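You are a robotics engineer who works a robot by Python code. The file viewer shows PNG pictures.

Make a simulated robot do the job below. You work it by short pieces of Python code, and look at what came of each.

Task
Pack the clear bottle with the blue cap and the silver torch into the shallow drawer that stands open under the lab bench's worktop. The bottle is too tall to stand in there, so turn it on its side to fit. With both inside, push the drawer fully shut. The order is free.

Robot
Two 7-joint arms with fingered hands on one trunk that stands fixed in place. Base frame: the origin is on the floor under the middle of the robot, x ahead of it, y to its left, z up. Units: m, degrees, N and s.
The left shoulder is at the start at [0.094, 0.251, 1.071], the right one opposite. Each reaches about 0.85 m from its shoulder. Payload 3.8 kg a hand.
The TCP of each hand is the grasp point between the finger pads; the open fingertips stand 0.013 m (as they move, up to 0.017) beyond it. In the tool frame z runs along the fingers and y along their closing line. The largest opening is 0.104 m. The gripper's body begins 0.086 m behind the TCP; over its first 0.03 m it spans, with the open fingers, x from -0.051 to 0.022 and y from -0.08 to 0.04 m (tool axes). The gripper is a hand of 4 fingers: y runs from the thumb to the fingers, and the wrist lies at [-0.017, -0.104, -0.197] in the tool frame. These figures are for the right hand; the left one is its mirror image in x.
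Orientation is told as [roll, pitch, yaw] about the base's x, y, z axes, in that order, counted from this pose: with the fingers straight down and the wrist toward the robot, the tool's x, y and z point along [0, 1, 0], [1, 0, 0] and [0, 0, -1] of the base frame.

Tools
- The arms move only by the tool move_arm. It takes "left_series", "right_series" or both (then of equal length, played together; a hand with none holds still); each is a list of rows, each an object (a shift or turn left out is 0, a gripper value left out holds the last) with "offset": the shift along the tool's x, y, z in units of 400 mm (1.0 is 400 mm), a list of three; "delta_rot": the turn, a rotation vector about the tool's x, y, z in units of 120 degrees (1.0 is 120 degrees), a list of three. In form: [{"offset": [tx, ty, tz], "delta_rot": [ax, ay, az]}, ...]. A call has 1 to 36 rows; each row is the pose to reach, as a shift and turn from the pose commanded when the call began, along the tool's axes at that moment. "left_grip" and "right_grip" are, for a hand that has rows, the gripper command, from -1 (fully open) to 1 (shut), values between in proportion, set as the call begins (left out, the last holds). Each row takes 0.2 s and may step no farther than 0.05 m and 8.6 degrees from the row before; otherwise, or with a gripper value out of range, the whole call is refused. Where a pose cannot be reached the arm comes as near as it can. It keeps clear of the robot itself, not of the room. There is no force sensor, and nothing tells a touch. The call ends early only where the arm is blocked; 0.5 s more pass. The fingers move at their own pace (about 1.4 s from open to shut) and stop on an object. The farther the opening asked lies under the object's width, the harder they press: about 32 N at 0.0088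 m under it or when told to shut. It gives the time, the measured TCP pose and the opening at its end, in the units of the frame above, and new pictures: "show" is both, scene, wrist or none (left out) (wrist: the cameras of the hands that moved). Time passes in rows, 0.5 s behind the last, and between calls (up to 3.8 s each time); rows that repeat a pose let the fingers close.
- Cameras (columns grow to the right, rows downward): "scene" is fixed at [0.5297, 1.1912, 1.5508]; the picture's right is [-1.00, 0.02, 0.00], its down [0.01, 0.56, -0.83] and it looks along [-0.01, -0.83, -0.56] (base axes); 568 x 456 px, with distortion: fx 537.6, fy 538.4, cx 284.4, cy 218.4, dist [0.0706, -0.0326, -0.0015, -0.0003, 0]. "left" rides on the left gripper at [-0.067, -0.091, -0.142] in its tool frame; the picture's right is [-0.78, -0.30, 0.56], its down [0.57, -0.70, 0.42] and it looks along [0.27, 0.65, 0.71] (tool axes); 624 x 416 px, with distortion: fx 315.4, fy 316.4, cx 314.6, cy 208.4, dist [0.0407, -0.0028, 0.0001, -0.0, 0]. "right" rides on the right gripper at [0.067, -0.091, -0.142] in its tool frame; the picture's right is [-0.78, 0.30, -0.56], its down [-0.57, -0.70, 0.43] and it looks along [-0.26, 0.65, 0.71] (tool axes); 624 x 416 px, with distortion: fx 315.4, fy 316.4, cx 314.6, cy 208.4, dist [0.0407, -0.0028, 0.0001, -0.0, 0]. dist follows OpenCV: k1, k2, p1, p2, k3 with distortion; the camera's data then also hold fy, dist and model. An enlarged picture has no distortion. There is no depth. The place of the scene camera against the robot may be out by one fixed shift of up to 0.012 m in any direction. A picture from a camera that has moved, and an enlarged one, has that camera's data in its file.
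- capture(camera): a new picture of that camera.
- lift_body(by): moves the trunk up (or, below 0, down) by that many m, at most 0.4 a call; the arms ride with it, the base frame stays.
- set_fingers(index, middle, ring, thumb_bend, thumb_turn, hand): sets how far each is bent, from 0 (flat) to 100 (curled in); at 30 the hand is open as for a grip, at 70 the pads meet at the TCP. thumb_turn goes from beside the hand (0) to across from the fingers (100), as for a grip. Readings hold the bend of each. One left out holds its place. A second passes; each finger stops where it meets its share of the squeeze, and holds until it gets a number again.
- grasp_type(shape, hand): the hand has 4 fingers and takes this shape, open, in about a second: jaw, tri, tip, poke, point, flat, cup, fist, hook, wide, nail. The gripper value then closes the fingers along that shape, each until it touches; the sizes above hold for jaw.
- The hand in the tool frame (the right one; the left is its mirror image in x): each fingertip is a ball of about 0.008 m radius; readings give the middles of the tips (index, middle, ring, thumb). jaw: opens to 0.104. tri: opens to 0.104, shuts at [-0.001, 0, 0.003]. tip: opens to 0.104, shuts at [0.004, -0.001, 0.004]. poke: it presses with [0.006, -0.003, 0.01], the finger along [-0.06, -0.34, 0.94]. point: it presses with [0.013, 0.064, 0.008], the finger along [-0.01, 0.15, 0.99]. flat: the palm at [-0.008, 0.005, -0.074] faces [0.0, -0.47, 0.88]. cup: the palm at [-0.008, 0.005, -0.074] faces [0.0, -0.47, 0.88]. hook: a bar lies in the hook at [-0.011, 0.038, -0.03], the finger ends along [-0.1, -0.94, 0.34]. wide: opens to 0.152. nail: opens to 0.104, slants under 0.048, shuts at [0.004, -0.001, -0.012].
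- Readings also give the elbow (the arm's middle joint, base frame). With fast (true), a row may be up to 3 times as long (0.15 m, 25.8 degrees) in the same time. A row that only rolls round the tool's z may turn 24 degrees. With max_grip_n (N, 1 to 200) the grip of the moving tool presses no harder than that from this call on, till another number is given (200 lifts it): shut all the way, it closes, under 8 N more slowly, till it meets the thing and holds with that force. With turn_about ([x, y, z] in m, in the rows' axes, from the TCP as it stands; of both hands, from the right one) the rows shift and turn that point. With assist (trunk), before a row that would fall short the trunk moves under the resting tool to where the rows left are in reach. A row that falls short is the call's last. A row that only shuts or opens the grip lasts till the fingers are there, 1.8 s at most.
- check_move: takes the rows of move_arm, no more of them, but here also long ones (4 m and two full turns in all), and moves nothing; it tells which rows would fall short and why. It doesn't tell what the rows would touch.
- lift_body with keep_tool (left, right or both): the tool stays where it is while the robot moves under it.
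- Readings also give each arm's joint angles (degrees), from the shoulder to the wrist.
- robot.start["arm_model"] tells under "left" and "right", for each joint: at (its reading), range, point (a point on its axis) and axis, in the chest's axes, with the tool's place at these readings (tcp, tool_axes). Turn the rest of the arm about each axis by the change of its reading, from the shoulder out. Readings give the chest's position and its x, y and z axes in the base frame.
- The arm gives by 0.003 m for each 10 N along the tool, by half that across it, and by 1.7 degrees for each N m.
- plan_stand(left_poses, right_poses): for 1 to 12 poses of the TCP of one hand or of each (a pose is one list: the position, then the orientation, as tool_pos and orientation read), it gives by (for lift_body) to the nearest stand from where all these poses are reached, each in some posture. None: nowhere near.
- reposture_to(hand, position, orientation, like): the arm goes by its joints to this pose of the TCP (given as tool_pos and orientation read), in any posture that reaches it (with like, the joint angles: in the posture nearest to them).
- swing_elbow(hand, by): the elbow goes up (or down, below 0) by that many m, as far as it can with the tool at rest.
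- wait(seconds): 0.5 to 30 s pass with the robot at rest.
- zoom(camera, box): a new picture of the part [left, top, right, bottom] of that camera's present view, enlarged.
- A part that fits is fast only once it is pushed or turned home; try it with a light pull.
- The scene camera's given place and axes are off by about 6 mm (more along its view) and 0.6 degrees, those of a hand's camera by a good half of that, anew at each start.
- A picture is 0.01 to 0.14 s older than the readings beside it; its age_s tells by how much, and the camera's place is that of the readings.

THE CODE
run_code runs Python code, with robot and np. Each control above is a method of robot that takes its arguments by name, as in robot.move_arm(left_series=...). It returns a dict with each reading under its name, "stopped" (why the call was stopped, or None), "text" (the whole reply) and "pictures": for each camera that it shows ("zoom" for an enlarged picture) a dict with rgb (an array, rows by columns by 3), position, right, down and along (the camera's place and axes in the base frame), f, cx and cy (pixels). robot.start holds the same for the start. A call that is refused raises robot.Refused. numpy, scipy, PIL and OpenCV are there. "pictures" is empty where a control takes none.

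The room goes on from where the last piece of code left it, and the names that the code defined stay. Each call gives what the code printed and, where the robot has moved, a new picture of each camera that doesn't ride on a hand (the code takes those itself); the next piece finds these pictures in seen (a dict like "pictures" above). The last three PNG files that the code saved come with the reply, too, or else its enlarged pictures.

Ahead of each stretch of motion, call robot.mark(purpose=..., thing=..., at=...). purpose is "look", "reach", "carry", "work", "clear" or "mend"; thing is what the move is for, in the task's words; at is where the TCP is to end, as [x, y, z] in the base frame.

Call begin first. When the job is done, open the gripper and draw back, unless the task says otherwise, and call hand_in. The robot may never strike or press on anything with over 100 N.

Request:
begin()

```text
The code runs in /workdir/runs/start0.
t: 0.0
left_tool_pos: [0.3577, 0.4795, 1.2038]
left_orientation: [-0.1, 0.1, 0.0]
left_grip_width: 0.1039
left_shape: jaw
left_bend: [30.0, 30.0, 30.0, 30.0, 98.0]
left_fingertips: [[-0.0115, 0.0591, 0.0032], [0.0109, 0.0596, 0.0039], [0.0351, 0.0596, -0.001], [-0.0001, -0.0599, 0.0016]]
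left_joint angles: [26.4, 101.3, 43.9, 101.2, 105.1, -108.5, 20.0]
left_elbow: [0.0925, 0.5597, 1.1547]
right_tool_pos: [0.4293, 0.0435, 1.2208]
right_orientation: [0.0, 0.1, 0.1]
right_grip_width: 0.1032
right_shape: jaw
right_bend: [30.0, 30.0, 30.0, 30.0, 98.0]
right_fingertips: [[0.0118, 0.0594, 0.0034], [-0.0105, 0.0597, 0.0043], [-0.0341, 0.0589, 0.0009], [-0.0004, -0.0602, 0.0011]]
right_joint angles: [140.2, 2.9, -66.5, 84.4, -90.5, 113.7, -98.3]
right_elbow: [0.3372, -0.2392, 1.2836]
trunk travel left (down, up): [-0.225, 0.531]
chest position: [0.0768, 0.0018, 1.0735]
chest axes: [[0.9798, -0.0003, -0.2001], [0.0, 1.0, -0.0017], [0.2001, 0.0017, 0.9798]]
at 0 s; pictures: scene
```

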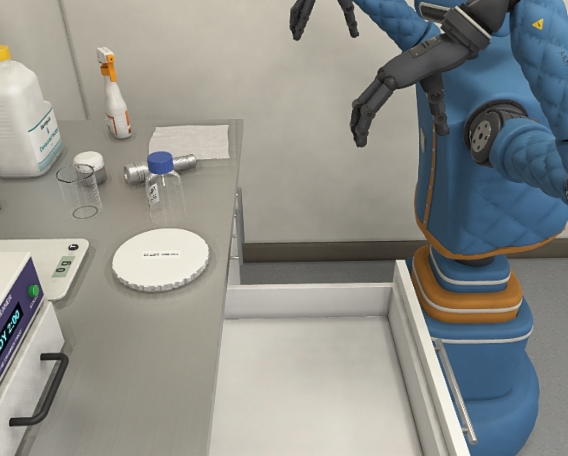

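```python
import numpy as np, cv2, json
from PIL import Image
print(robot.start.keys())
print(robot.start['arm_model'])
S=robot.start['pictures']['scene']
print({k:v for k,v in S.items() if k!='rgb'})
r=robot.capture(camera='left'); L0=r['pictures']['left']
r=robot.capture(camera='right'); R0=r['pictures']['right']
print({k:v for k,v in L0.items() if k!='rgb'})
print({k:v for k,v in R0.items() if k!='rgb'})
Image.fromarray(L0['rgb']).resize((1248,832),Image.LANCZOS).save('l0.png')
Image.fromarray(R0['rgb']).resize((1248,832),Image.LANCZOS).save('r0.png')
Image.fromarray(S['rgb']).resize((1136,912),Image.LANCZOS).save('s0.png')
```

```text
dict_keys(['stopped', 'text', 't', 'left_tool_pos', 'left_orientation', 'left_grip_width', 'left_shape', 'left_bend', 'left_fingertips', 'left_joint angles', 'left_elbow', 'right_tool_pos', 'right_orientation', 'right_grip_width', 'right_shape', 'right_bend', 'right_fingertips', 'right_joint angles', 'right_elbow', 'trunk travel left (down, up)', 'chest position', 'chest axes', 'pictures', 'arm_model'])
{'left': {'at': [26.4, 101.3, 43.89, 101.24, 105.15, -108.48, 19.96], 'range': [[-66.0, 170.0], [-23.0, 147.0], [-147.0, 147.0], [2.0, 144.0], [-164.0, 164.0], [-115.0, 115.0], [-172.0, 172.0]], 'point': [[0.0163, 0.1798, 0.0007], [0.0163, 0.2488, 0.0008], [0.0078, 0.3437, 0.0179], [-0.002, 0.5608, 0.0854], [0.0308, 0.5575, 0.1795], [0.1018, 0.4915, 0.3571], [0.1431, 0.4916, 0.3208]], 'axis': [[0.0003, -1.0, -0.0017], [0.8942, -0.0004, 0.4476], [0.0881, -0.9803, -0.1769], [0.9362, 0.1421, -0.3213], [-0.3508, 0.3257, -0.878], [-0.2253, -0.9394, -0.2585], [-0.7509, -0.0016, 0.6604]], 'slides': [False, False, False, False, False, False, False], 'tcp': [0.2438, 0.4752, 0.1858], 'tool_axes': [[-0.0002, 1.0, 0.0023], [0.9793, -0.0003, 0.2023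], [0.2023, 0.0023, -0.9793]]}, 'right': {'at': [140.22, 2.93, -66.47, 84.36, -90.55, 113.66, -98.28], 'range': [[-66.0, 170.0], [-23.0, 147.0], [-147.0, 147.0], [2.0, 144.0], [-164.0, 164.0], [-115.0, 115.0], [-172.0, 172.0]], 'point': [[0.0165, -0.1834, 0.0001], [0.0165, -0.2525, 0.0], [0.0781, -0.2575, 0.0744], [0.2135, -0.2422, 0.2567], [0.2126, -0.1602, 0.3134], [0.1693, 0.0231, 0.3875], [0.2106, 0.0232, 0.3511]], 'axis': [[0.0003, -1.0, -0.0017], [0.7705, 0.0013, -0.6374], [0.6366, -0.0522, 0.7694], [-0.7194, -0.3999, 0.568], [-0.2141, 0.9055, 0.3663], [-0.6539, 0.1457, -0.7424], [0.7506, 0.0016, -0.6608]], 'slides': [False, False, False, False, False, False, False], 'tcp': [0.3113, 0.0403, 0.2161], 'tool_axes': [[-0.0001, 1.0, 0.0023], [0.9794, -0.0004, 0.2018], [0.2018, 0.0023, -0.9794]]}}
{'position': array([0.5297, 1.1912, 1.5508]), 'right': array([-0.9999,  0.0165,  0.    ]), 'down': array([ 0.0093,  0.5603, -0.8283]), 'along': array([-0.0137, -0.8282, -0.5603]), 'f': 537.6, 'cx': 284.4, 'cy': 218.4, 'fy': 538.4, 'dist': array([ 0.0706, -0.0326, -0.0015, -0.0003,  0.    ]), 'model': 'radial', 'age_s': 0.047}
{'position': array([0.2652, 0.4123, 1.3463]), 'right': array([-0.297 , -0.776 , -0.5565]), 'down': array([-0.7015,  0.5728, -0.4242]), 'along': array([ 0.6479,  0.2644, -0.7144]), 'f': 315.4, 'cx': 314.6, 'cy': 208.4, 'fy': 316.4, 'dist': array([ 0.0407, -0.0028,  0.0001, -0.    ,  0.    ]), 'model': 'radial', 'age_s': 0.047}
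{'position': array([0.3407, 0.1107, 1.3632]), 'right': array([ 0.2964, -0.7758,  0.557 ]), 'down': array([-0.7036, -0.5717, -0.4221]), 'along': array([ 0.6459, -0.2667, -0.7153]), 'f': 315.4, 'cx': 314.6, 'cy': 208.4, 'fy': 316.4, 'dist': array([ 0.0407, -0.0028,  0.0001, -0.    ,  0.    ]), 'model': 'radial', 'age_s': 0.039}
at 0 s; pictures: l0.png, r0.png, s0.png
```

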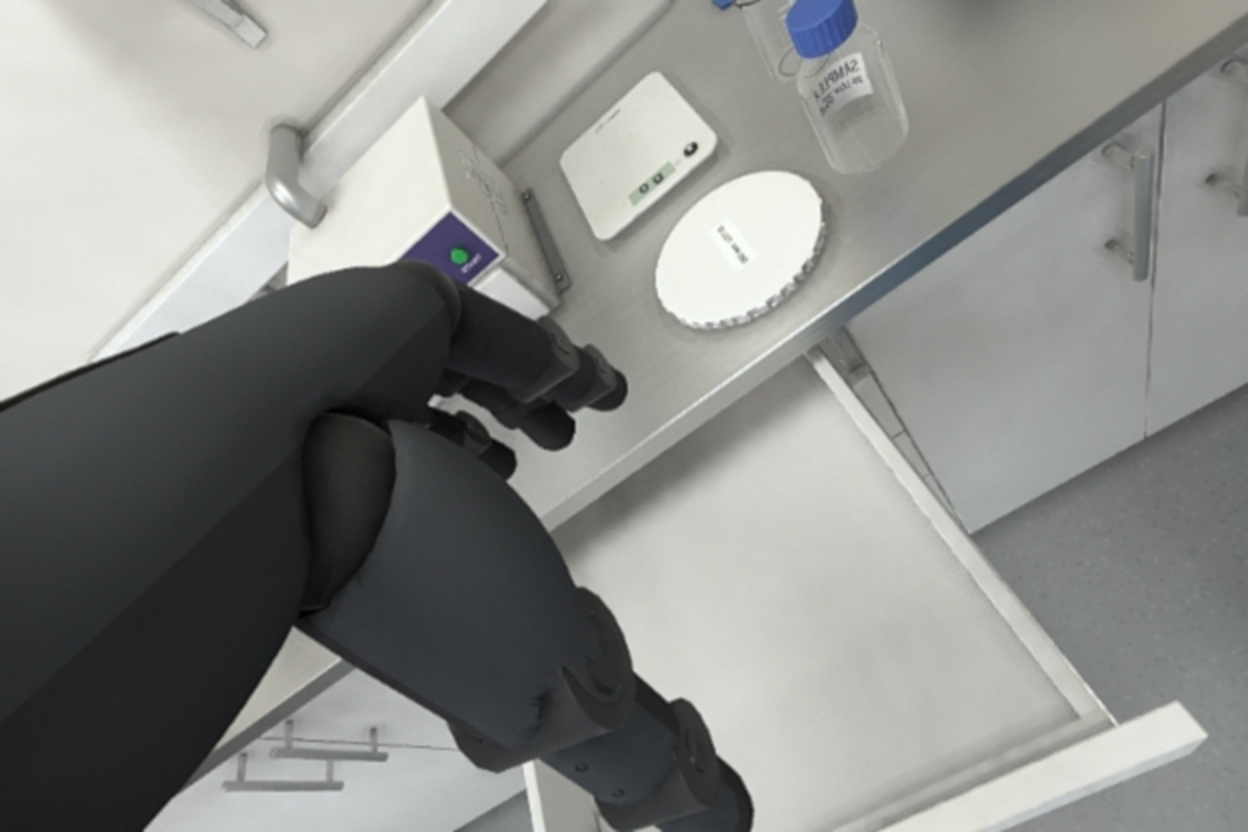

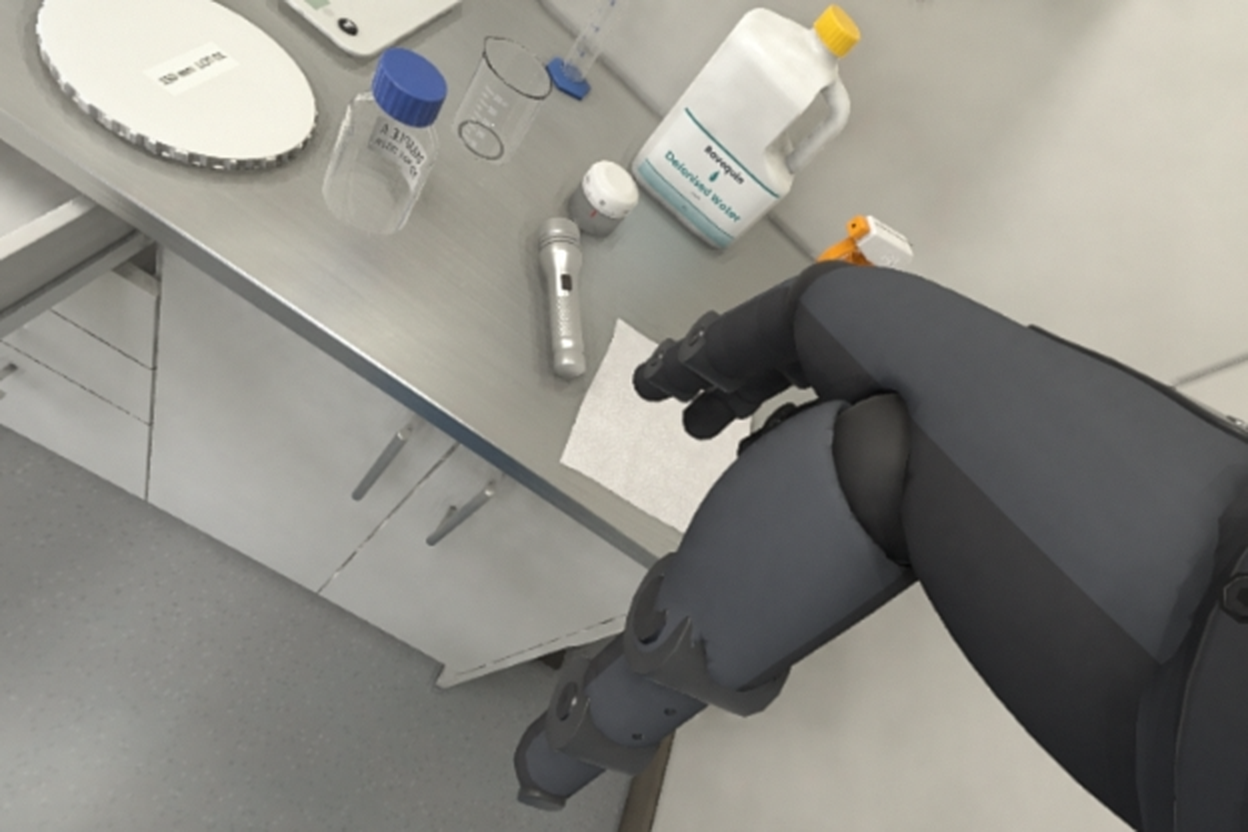

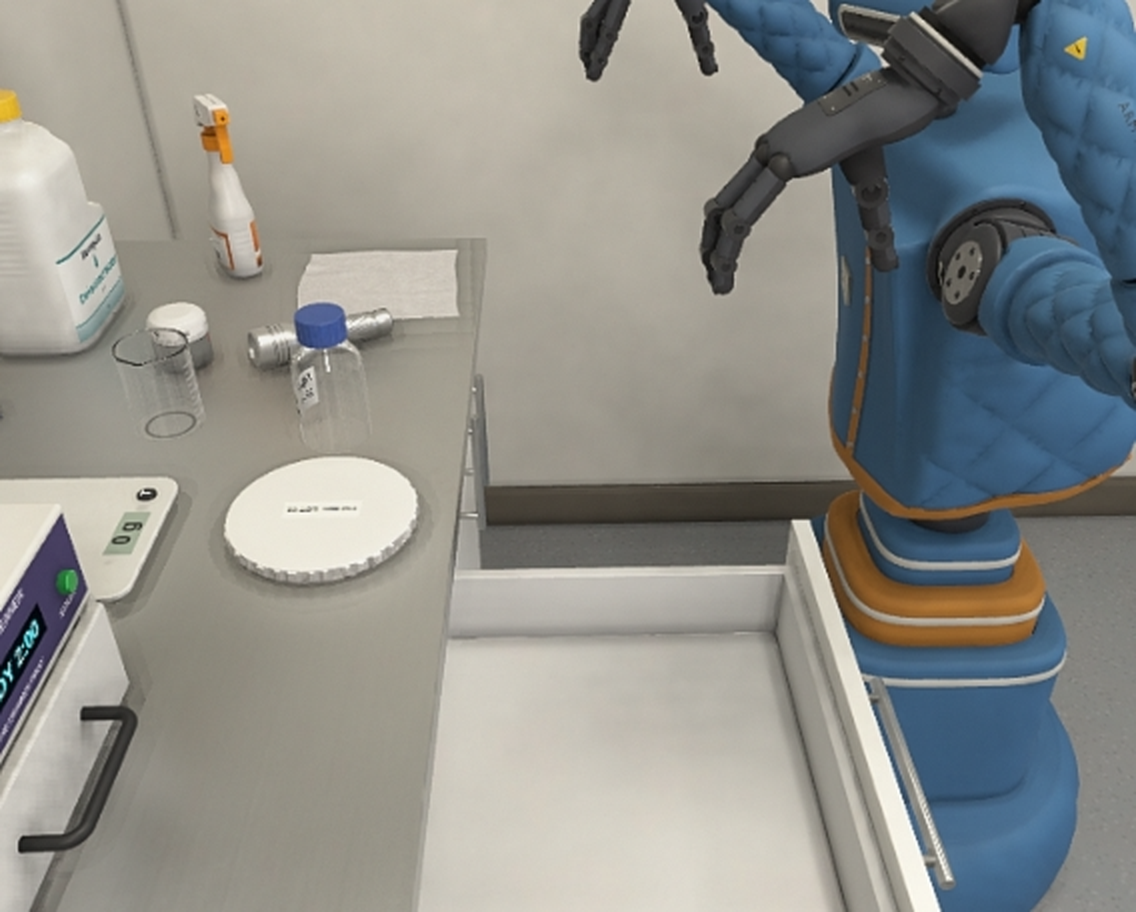

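```python
from scipy.spatial.transform import Rotation as Rot
def ray(P,u,v):
    K=np.array([[P['f'],0,P['cx']],[0,P.get('fy',P['f']),P['cy']],[0,0,1.]])
    d=P.get('dist',None)
    if d is None: d=np.zeros(5)
    p=cv2.undistortPoints(np.array([[[u,v]]],float),K,np.array(d,float))[0,0]
    w=p[0]*np.array(P['right'])+p[1]*np.array(P['down'])+np.array(P['along'])
    return np.array(P['position']),w/np.linalg.norm(w)
def proj(P,X):
    X=np.atleast_2d(X).astype(float)
    M=np.array([P['right'],P['down'],P['along']])
    c=(X-np.array(P['position']))@M.T
    K=np.array([[P['f'],0,P['cx']],[0,P.get('fy',P['f']),P['cy']],[0,0,1.]])
    d=P.get('dist',None)
    if d is None: d=np.zeros(5)
    return cv2.projectPoints(c,np.zeros(3),np.zeros(3),K,np.array(d,float))[0][:,0]
def tri(*obs):
    A=np.zeros((3,3));b=np.zeros(3);rs=[]
    for P,u,v in obs:
        o,d=ray(P,u,v);M=np.eye(3)-np.outer(d,d);A+=M;b+=M@o;rs.append((o,d))
    X=np.linalg.solve(A,b)
    return X.round(4),[round(float(np.linalg.norm(np.cross(X-o,d))),4) for o,d in rs]
def onz(P,u,v,z):
    o,d=ray(P,u,v);return (o+d*(z-o[2])/d[2]).round(4)
def zoom(cam,box,name):
    r=robot.zoom(camera=cam,box=box);P=r['pictures']['zoom']
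    Image.fromarray(P['rgb']).save(name);print(name,P['rgb'].shape,{k:v for k,v in P.items() if k!='rgb'})
    return P
Z1=zoom('scene',[110,130,230,240],'z1.png')
Z2=zoom('right',[150,10,310,200],'z2.png')
Z3=zoom('left',[360,0,480,100],'z3.png')
```

```text
z1.png (453, 568, 3) {'position': array([0.5297, 1.1912, 1.5508]), 'right': array([-0.9999,  0.0165,  0.    ]), 'down': array([ 0.0093,  0.5603, -0.8283]), 'along': array([-0.0137, -0.8282, -0.5603]), 'f': 2224.5, 'cx': 754.4, 'cy': 363.9, 'age_s': 0.047}
z2.png (414, 624, 3) {'position': array([0.3407, 0.1107, 1.3632]), 'right': array([ 0.2964, -0.7758,  0.557 ]), 'down': array([-0.7036, -0.5717, -0.4221]), 'along': array([ 0.6459, -0.2667, -0.7153]), 'f': 699.5, 'cx': 497.5, 'cy': 432.2, 'age_s': 0.039}
z3.png (414, 624, 3) {'position': array([0.2652, 0.4123, 1.3463]), 'right': array([-0.297 , -0.776 , -0.5565]), 'down': array([-0.7015,  0.5728, -0.4242]), 'along': array([ 0.6479,  0.2644, -0.7144]), 'f': 1334.8, 'cx': -127.4, 'cy': 864.4, 'age_s': 0.047}
at 0 s; pictures: z1.png, z2.png, z3.png
```

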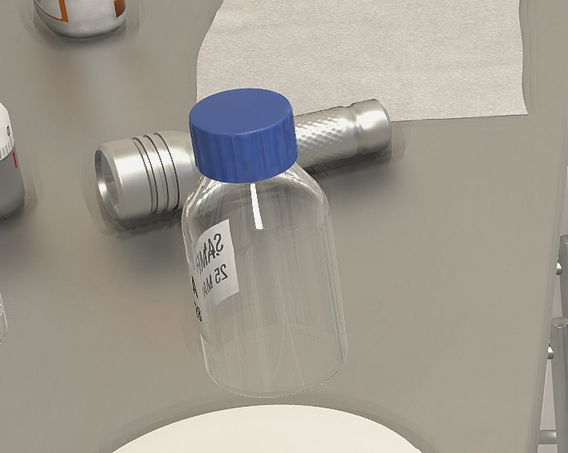

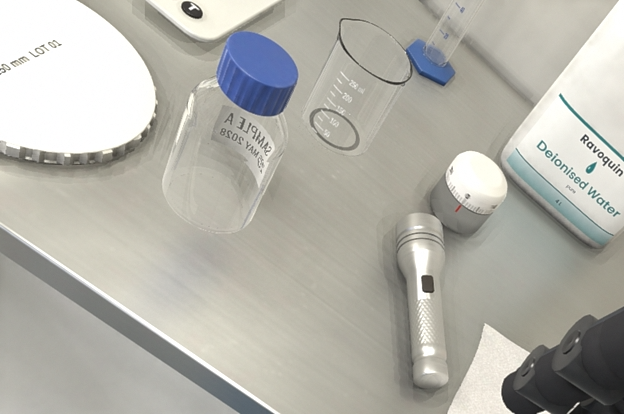

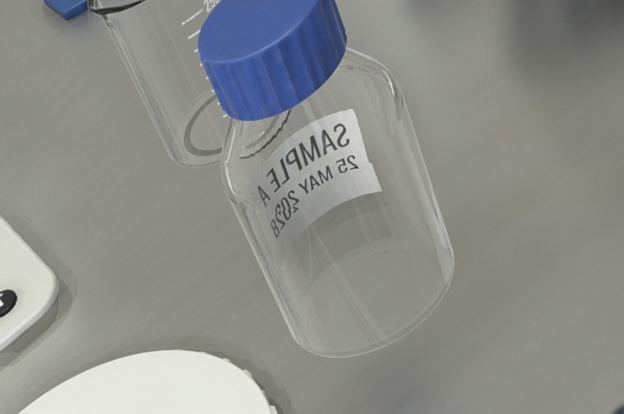

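```python
# cap top centre
print('cap top',tri((Z1,241,110),(Z2,262,59),(Z3,262,12)))
print('cap top',tri((Z1,241,110),(Z2,262,59)))
print('base ctr',tri((Z1,277,360),(Z2,206,198),(Z3,376,296)))
# scale button T
print('T',tri((S,146/2,494/2),(L0,690/2,149/2),(R0,347/2,26/2)))
# napkin corners
print('nap1',tri((S,459/2,316/2),(R0,561/2,461/2)))
Z4=zoom('scene',[200,240,460,456],'z4.png')
Z5=zoom('left',[380,140,624,416],'z5.png')
Z6=zoom('right',[240,90,340,200],'z6.png')
```

```text
cap top (array([0.7572, 0.2486, 1.0559]), [0.0044, 0.0025, 0.0061])
cap top (array([0.7571, 0.2456, 1.0583]), [0.0011, 0.0011])
base ctr (array([0.757 , 0.2496, 0.9153]), [0.0029, 0.0039, 0.0064])
T (array([0.9145, 0.3707, 0.9316]), [0.003, 0.0067, 0.0046])
nap1 (array([ 0.6482, -0.0107,  0.9223]), [0.0016, 0.0016])
z4.png (453, 568, 3) {'position': array([0.5297, 1.1912, 1.5508]), 'right': array([-0.9999,  0.0165,  0.    ]), 'down': array([ 0.0093,  0.5603, -0.8283]), 'along': array([-0.0137, -0.8282, -0.5603]), 'f': 1142.6, 'cx': 188.0, 'cy': -45.9, 'age_s': 0.047}
z5.png (414, 624, 3) {'position': array([0.2652, 0.4123, 1.3463]), 'right': array([-0.297 , -0.776 , -0.5565]), 'down': array([-0.7015,  0.5728, -0.4242]), 'along': array([ 0.6479,  0.2644, -0.7144]), 'f': 481.3, 'cx': 151.8, 'cy': 103.6, 'age_s': 0.047}
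z6.png (414, 624, 3) {'position': array([0.3407, 0.1107, 1.3632]), 'right': array([ 0.2964, -0.7758,  0.557 ]), 'down': array([-0.7036, -0.5717, -0.4221]), 'along': array([ 0.6459, -0.2667, -0.7153]), 'f': 1197.5, 'cx': 404.9, 'cy': 445.5, 'age_s': 0.039}
at 0 s; pictures: z4.png, z5.png, z6.png
```

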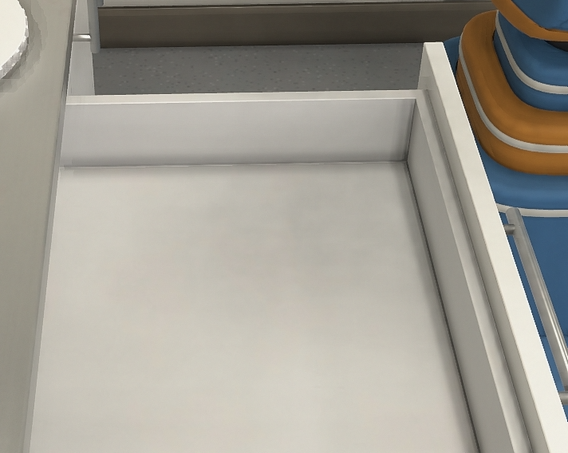

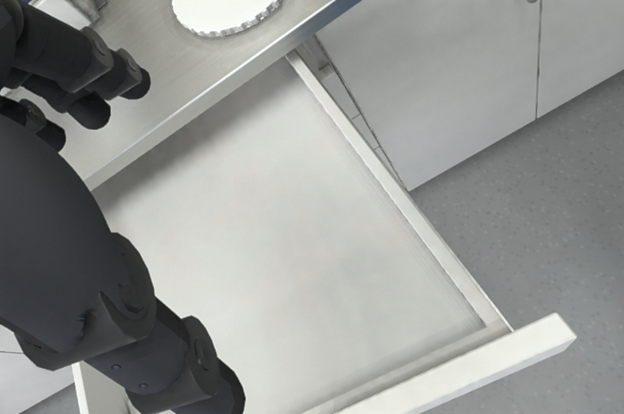

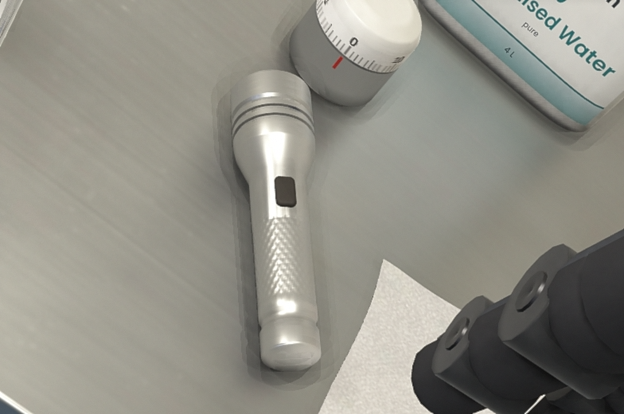

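```python
print('front inner top',tri((Z4,424,43),(Z5,556,313)))
print('front outer top',tri((Z4,443,42),(Z5,577,337)))
print('side inner top',tri((Z4,415,98),(Z5,486,324)))
print('nap corner',tri((Z6,384,260),(Z1,197,117)))
for z in (0.915,0.92,0.925):
  print(z,'edge S',[onz(S,u/2,v/2,z) for u,v in [(486,239),(455,580),(417,900)]])
  print(z,'edge R',[onz(R0,u/2,v/2,z) for u,v in [(0,111),(200,247),(420,400),(650,555)]])
  print(z,'edge L',[onz(L0,u/2,v/2,z) for u,v in [(1248,8),(850,295),(545,512)]])
Z7=zoom('scene',[110,140,210,200],'z7.png')
Z8=zoom('right',[0,70,130,200],'z8.png')
Z9=zoom('left',[230,320,400,416],'z9.png')
```

```text
front inner top (array([0.297 , 0.366 , 0.8906]), [0.0008, 0.0008])
front outer top (array([0.2801, 0.366 , 0.8918]), [0.0003, 0.0003])
side inner top (array([0.3104, 0.4077, 0.8606]), [0.0, 0.0])
nap corner (array([8.423e-01, 3.000e-04, 9.251e-01]), [0.0025, 0.0025])
0.915 edge S [array([ 0.6251, -0.2587,  0.915 ]), array([0.6181, 0.4746, 0.915 ]), array([0.6201, 0.7788, 0.915 ])]
0.915 edge R [array([0.6339, 0.4261, 0.915 ]), array([0.6316, 0.295 , 0.915 ]), array([0.6267, 0.113 , 0.915 ]), array([ 0.6261, -0.1261,  0.915 ])]
0.915 edge L [array([0.6206, 0.0508, 0.915 ]), array([0.6193, 0.3523, 0.915 ]), array([0.6219, 0.6904, 0.915 ])]
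0.92 edge S [array([ 0.6244, -0.2473,  0.92  ]), array([0.6174, 0.4802, 0.92  ]), array([0.6194, 0.782 , 0.92  ])]
0.92 edge R [array([0.6306, 0.4226, 0.92  ]), array([0.6284, 0.2929, 0.92  ]), array([0.6235, 0.113 , 0.92  ]), array([ 0.6229, -0.1235,  0.92  ])]
0.92 edge L [array([0.6164, 0.055 , 0.92  ]), array([0.6152, 0.353 , 0.92  ]), array([0.6177, 0.6871, 0.92  ])]
0.925 edge S [array([ 0.6236, -0.2359,  0.925 ]), array([0.6167, 0.4858, 0.925 ]), array([0.6187, 0.7852, 0.925 ])]
0.925 edge R [array([0.6273, 0.4191, 0.925 ]), array([0.6251, 0.2909, 0.925 ]), array([0.6203, 0.113 , 0.925 ]), array([ 0.6197, -0.1208,  0.925 ])]
0.925 edge L [array([0.6123, 0.0592, 0.925 ]), array([0.6111, 0.3537, 0.925 ]), array([0.6136, 0.6839, 0.925 ])]
z7.png (453, 568, 3) {'position': array([0.5297, 1.1912, 1.5508]), 'right': array([-0.9999,  0.0165,  0.    ]), 'down': array([ 0.0093,  0.5603, -0.8283]), 'along': array([-0.0137, -0.8282, -0.5603]), 'f': 3086.1, 'cx': 993.7, 'cy': 502.3, 'age_s': 0.047}
z8.png (414, 624, 3) {'position': array([0.3407, 0.1107, 1.3632]), 'right': array([ 0.2964, -0.7758,  0.557 ]), 'down': array([-0.7036, -0.5717, -0.4221]), 'along': array([ 0.6459, -0.2667, -0.7153]), 'f': 1026.5, 'cx': 1007.0, 'cy': 440.2, 'age_s': 0.039}
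z9.png (414, 624, 3) {'position': array([0.2652, 0.4123, 1.3463]), 'right': array([-0.297 , -0.776 , -0.5565]), 'down': array([-0.7015,  0.5728, -0.4242]), 'along': array([ 0.6479,  0.2644, -0.7144]), 'f': 1166.2, 'cx': 310.5, 'cy': -345.1, 'age_s': 0.047}
at 0 s; pictures: z7.png, z8.png, z9.png
```

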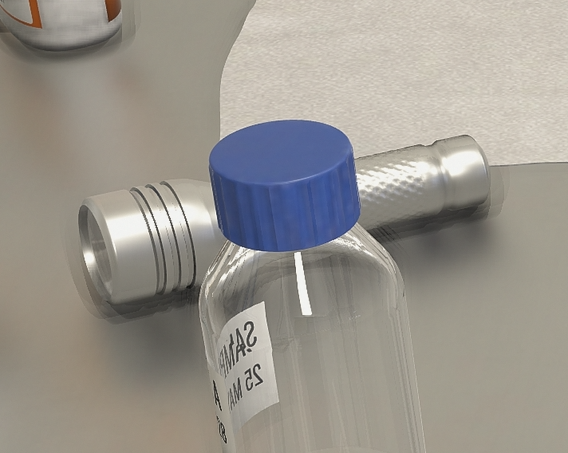

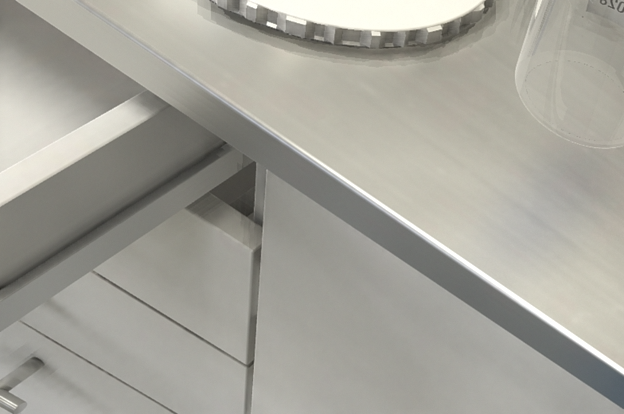

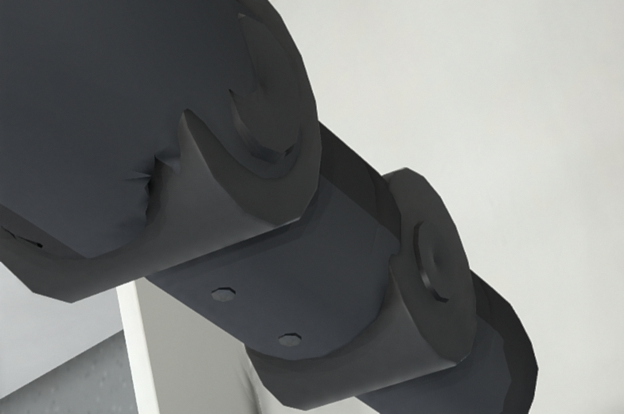

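```python
def onp(P,u,v,ax,val):
    o,d=ray(P,u,v);return (o+d*(val-o[ax])/d[ax]).round(4)
print('floor corner',onp(Z4,406,161,1,0.4077),onp(Z4,406,161,0,0.3104))
print('floor back',onp(Z4,60,167,1,0.4077), 'side top back',onp(Z4,66,104,2,0.8606),onp(Z4,66,96,2,0.8606))
print('side top R',onz(Z8,146,91,0.8606),onz(Z8,168,105,0.8606),onz(Z8,0,173,0.8606),onz(Z8,0,205,0.8606))
print('other side top', onz(Z9,117,288,0.8606),onz(Z9,135,283,0.8606),onz(Z9,139,412,0.8606),onz(Z9,158,412,0.8606))
print('floor front edge',[onz(Z4,u,v,0.78) for u,v in [(406,161),(478,452)]])
print('torch tail',tri((Z7,480,167),(Z6,292,354)),'head',tri((Z7,95,254),(Z6,270,95)))
print('switch', onz(Z6,285,191,0.955))
# handle
print('handle', [onp(S,u/2,v/2,0,0.25) for u,v in [(876,682),(946,884)]])
Z10=zoom('scene',[400,320,500,456],'z10.png')
Z11=zoom('left',[90,340,220,416],'z11.png')
Z12=zoom('left',[520,0,624,160],'z12.png')
```

```text
floor corner [0.3101 0.4077 0.7817] [0.3104 0.4087 0.7827]
floor back [0.6377 0.4077 0.7792] side top back [0.627  0.4107 0.8606] [0.6278 0.3998 0.8606]
side top R [0.6487 0.3906 0.8606] [0.649  0.3804 0.8606] [0.5756 0.3913 0.8606] [0.5635 0.3805 0.8606]
other side top [0.4455 0.8135 0.8606] [0.4432 0.8022 0.8606] [0.3915 0.8137 0.8606] [0.3877 0.803  0.8606]
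floor front edge [array([0.3096, 0.406 , 0.78  ]), array([0.3093, 0.706 , 0.78  ])]
torch tail (array([0.729 , 0.0242, 0.9363]), [0.0012, 0.0012]) head (array([0.8725, 0.1028, 0.9385]), [0.0005, 0.0005])
switch [0.7995 0.0702 0.955 ]
handle [array([0.25  , 0.5307, 0.8422]), array([0.25  , 0.724 , 0.8427])]
z10.png (453, 568, 3) {'position': array([0.5297, 1.1912, 1.5508]), 'right': array([-0.9999,  0.0165,  0.    ]), 'down': array([ 0.0093,  0.5603, -0.8283]), 'along': array([-0.0137, -0.8282, -0.5603]), 'f': 1819.8, 'cx': -270.1, 'cy': -340.1, 'age_s': 0.047}
z11.png (414, 624, 3) {'position': array([0.2652, 0.4123, 1.3463]), 'right': array([-0.297 , -0.776 , -0.5565]), 'down': array([-0.7015,  0.5728, -0.4242]), 'along': array([ 0.6479,  0.2644, -0.7144]), 'f': 1557.4, 'cx': 1081.9, 'cy': -599.6, 'age_s': 0.047}
z12.png (414, 624, 3) {'position': array([0.2652, 0.4123, 1.3463]), 'right': array([-0.297 , -0.776 , -0.5565]), 'down': array([-0.7015,  0.5728, -0.4242]), 'along': array([ 0.6479,  0.2644, -0.7144]), 'f': 842.9, 'cx': -203.0, 'cy': 538.4, 'age_s': 0.047}
at 0 s; pictures: z10.png, z11.png, z12.png
```

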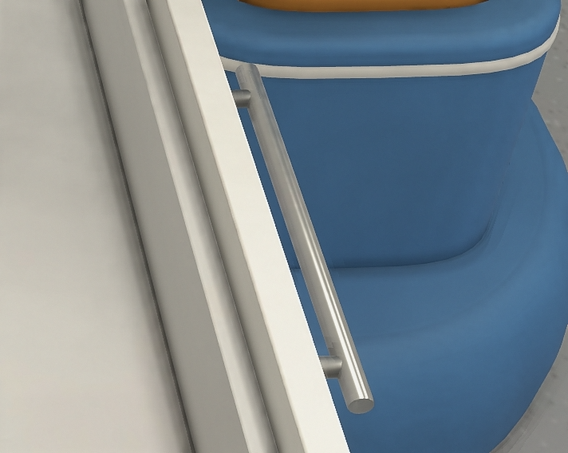

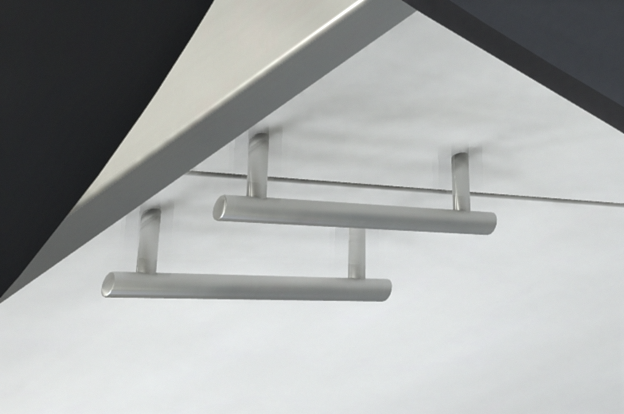

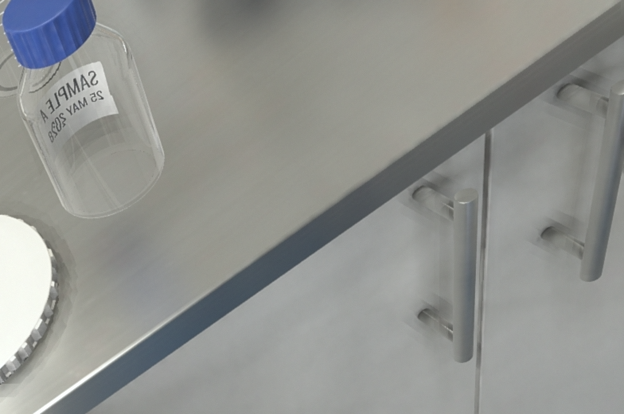

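```python
Zh=zoom('scene',[330,0,520,160],'zh.png')
from PIL import ImageDraw
def circ(c,r,ax=(0,0,1),n=60):
    ax=np.array(ax,float);ax/=np.linalg.norm(ax)
    a=np.cross(ax,[1,0,0] if abs(ax[0])<.9 else [0,1,0]);a/=np.linalg.norm(a);b=np.cross(ax,a)
    t=np.linspace(0,2*np.pi,n)
    return np.array(c)+r*(np.outer(np.cos(t),a)+np.outer(np.sin(t),b))
def overlay(P,curves,name=None,s=2):
    im=Image.fromarray(P['rgb']);im=im.resize((im.width*s,im.height*s),Image.LANCZOS);d=ImageDraw.Draw(im)
    for c in curves:
        p=(proj(P,c)+0.5)*s
        if len(p)==1: d.ellipse([p[0,0]-3,p[0,1]-3,p[0,0]+3,p[0,1]+3],outline='red')
        else: d.line([tuple(q) for q in p],fill='red',width=1)
    if name: im.save(name)
    return im
bx,by=0.757,0.247
cur=[circ((bx,by,0.921),0.035),circ((bx,by,1.01),0.035),circ((bx,by,1.058),0.025),circ((bx,by,1.035),0.025)]
print('disc ctr',tri((S,321/2,509/2),(L0,734/2,244/2),(R0,190/2,69/2)))
cur.append(circ((0.745,0.42,0.935),0.085))
a=overlay(Z1,cur);b=overlay(Z2,cur);c=overlay(Z3,cur)
a.save('o1.png')
W=Image.new('RGB',(1248,1656));W.paste(b,(0,0));W.paste(c,(0,828));W.save('o2.png')
```

```text
zh.png (453, 568, 3) {'position': array([0.5297, 1.1912, 1.5508]), 'right': array([-0.9999,  0.0165,  0.    ]), 'down': array([ 0.0093,  0.5603, -0.8283]), 'along': array([-0.0137, -0.8282, -0.5603]), 'f': 1542.8, 'cx': -114.6, 'cy': 617.9, 'age_s': 0.047}
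disc ctr (array([0.7474, 0.3952, 0.9299]), [0.0032, 0.0067, 0.0044])
at 0 s; pictures: zh.png, o1.png, o2.png
```

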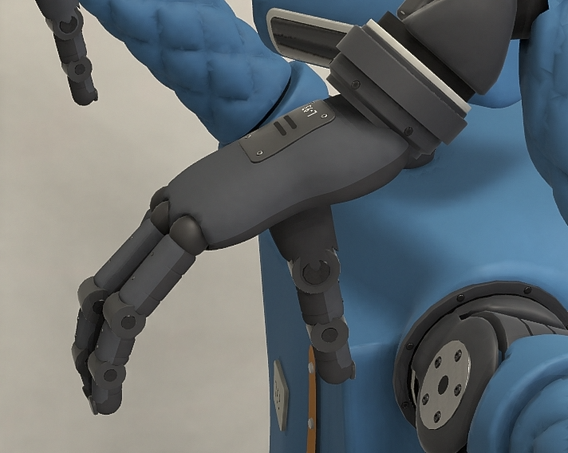

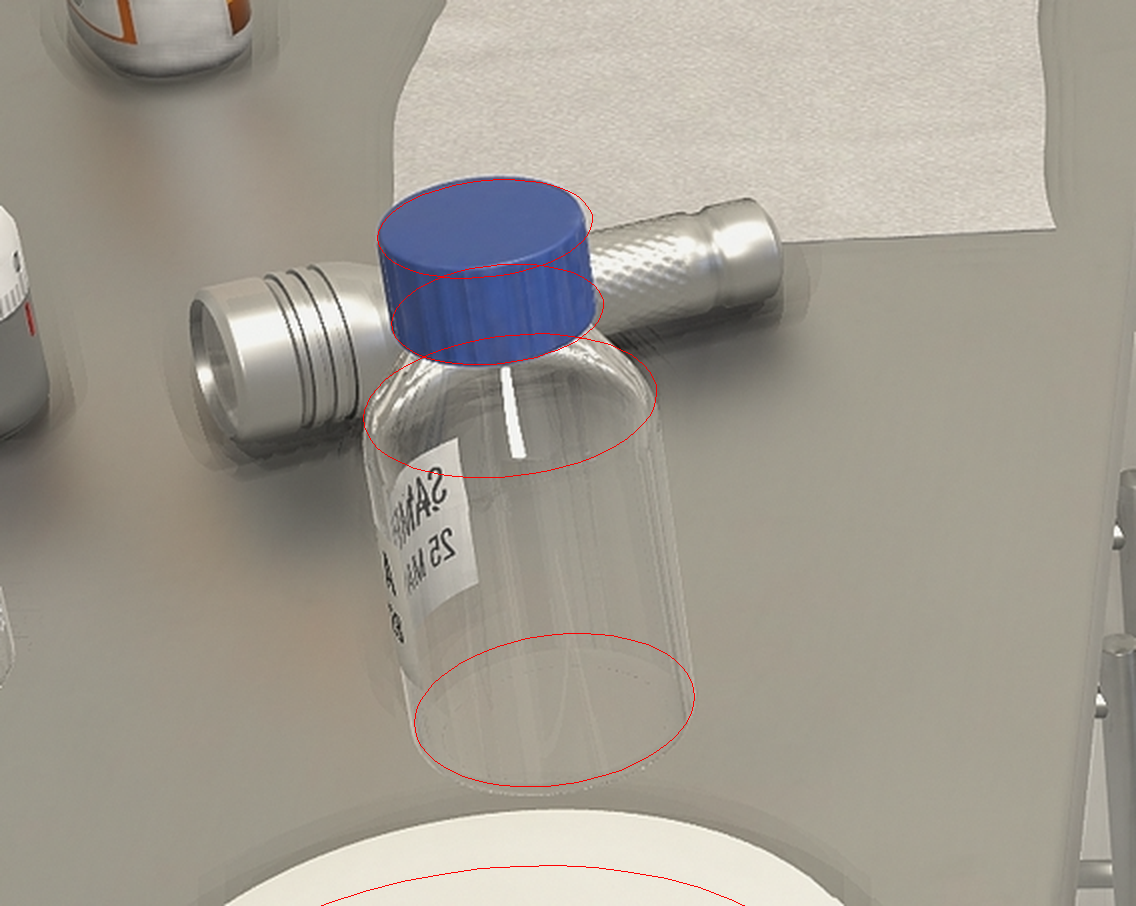

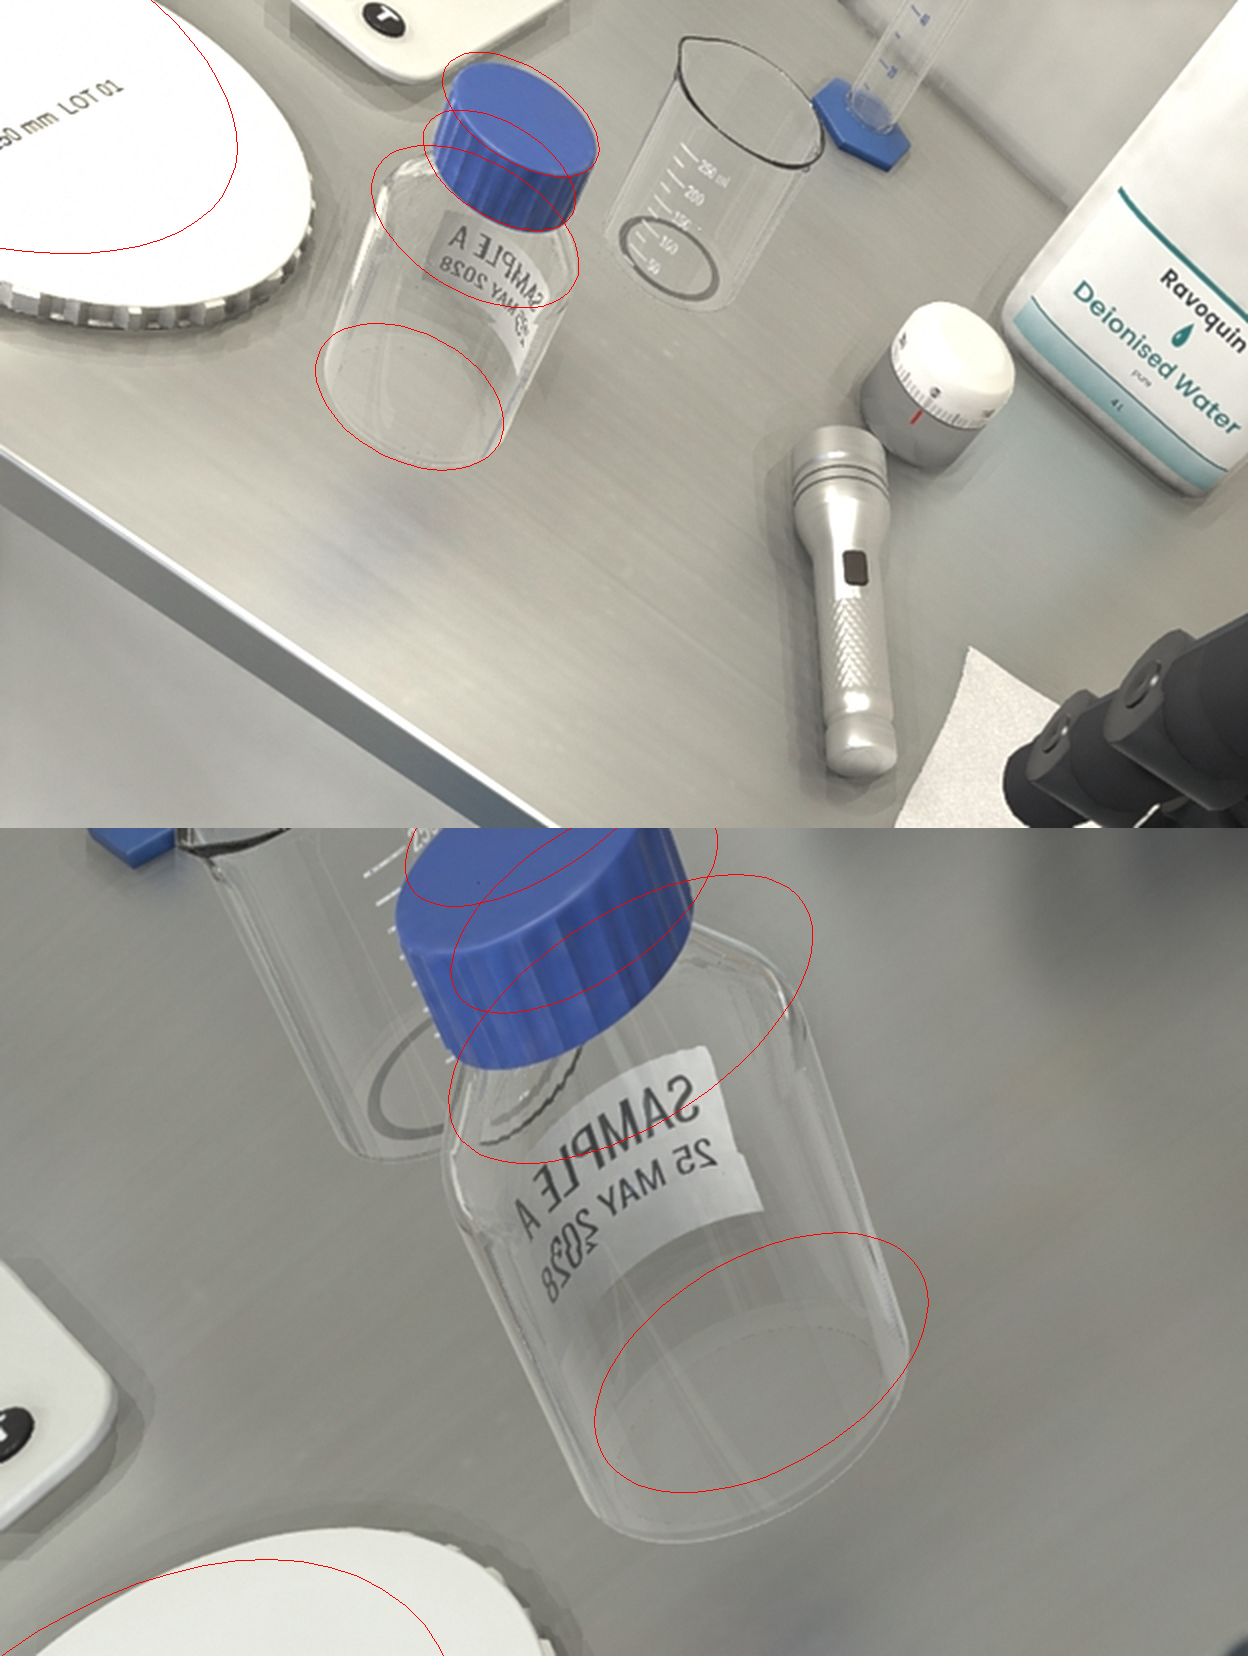

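```python
def mosaic(Ps,name,cols=2):
    w=max(p['rgb'].shape[1] for p in Ps);h=max(p['rgb'].shape[0] for p in Ps)
    rows=(len(Ps)+cols-1)//cols
    W=Image.new('RGB',(w*cols,h*rows))
    for i,p in enumerate(Ps): W.paste(Image.fromarray(p['rgb']),((i%cols)*w,(i//cols)*h))
    W.save(name);return w,h
def zz(cam,box): return robot.zoom(camera=cam,box=box)['pictures']['zoom']
SA=zz('scene',[40,215,215,310]); SB=zz('scene',[280,0,375,60]); SC=zz('scene',[340,70,460,160]); SD=zz('scene',[190,100,290,290])
LA=zz('left',[290,40,430,170]); LB=zz('left',[220,140,340,250]); LC=zz('left',[440,180,624,290]); LD=zz('left',[290,330,410,416])
RA=zz('right',[20,0,200,90]); RB=zz('right',[300,150,400,230]); RC=zz('right',[50,180,280,320]); RD=zz('right',[230,330,350,416])
print(mosaic([SA,SB,SC,SD],'ms.png'),mosaic([LA,LB,LC,LD],'ml.png'),mosaic([RA,RB,RC,RD],'mr.png'))
```

```text
(568, 453) (624, 414) (624, 414)
at 0 s; pictures: ms.png, ml.png, mr.png
```

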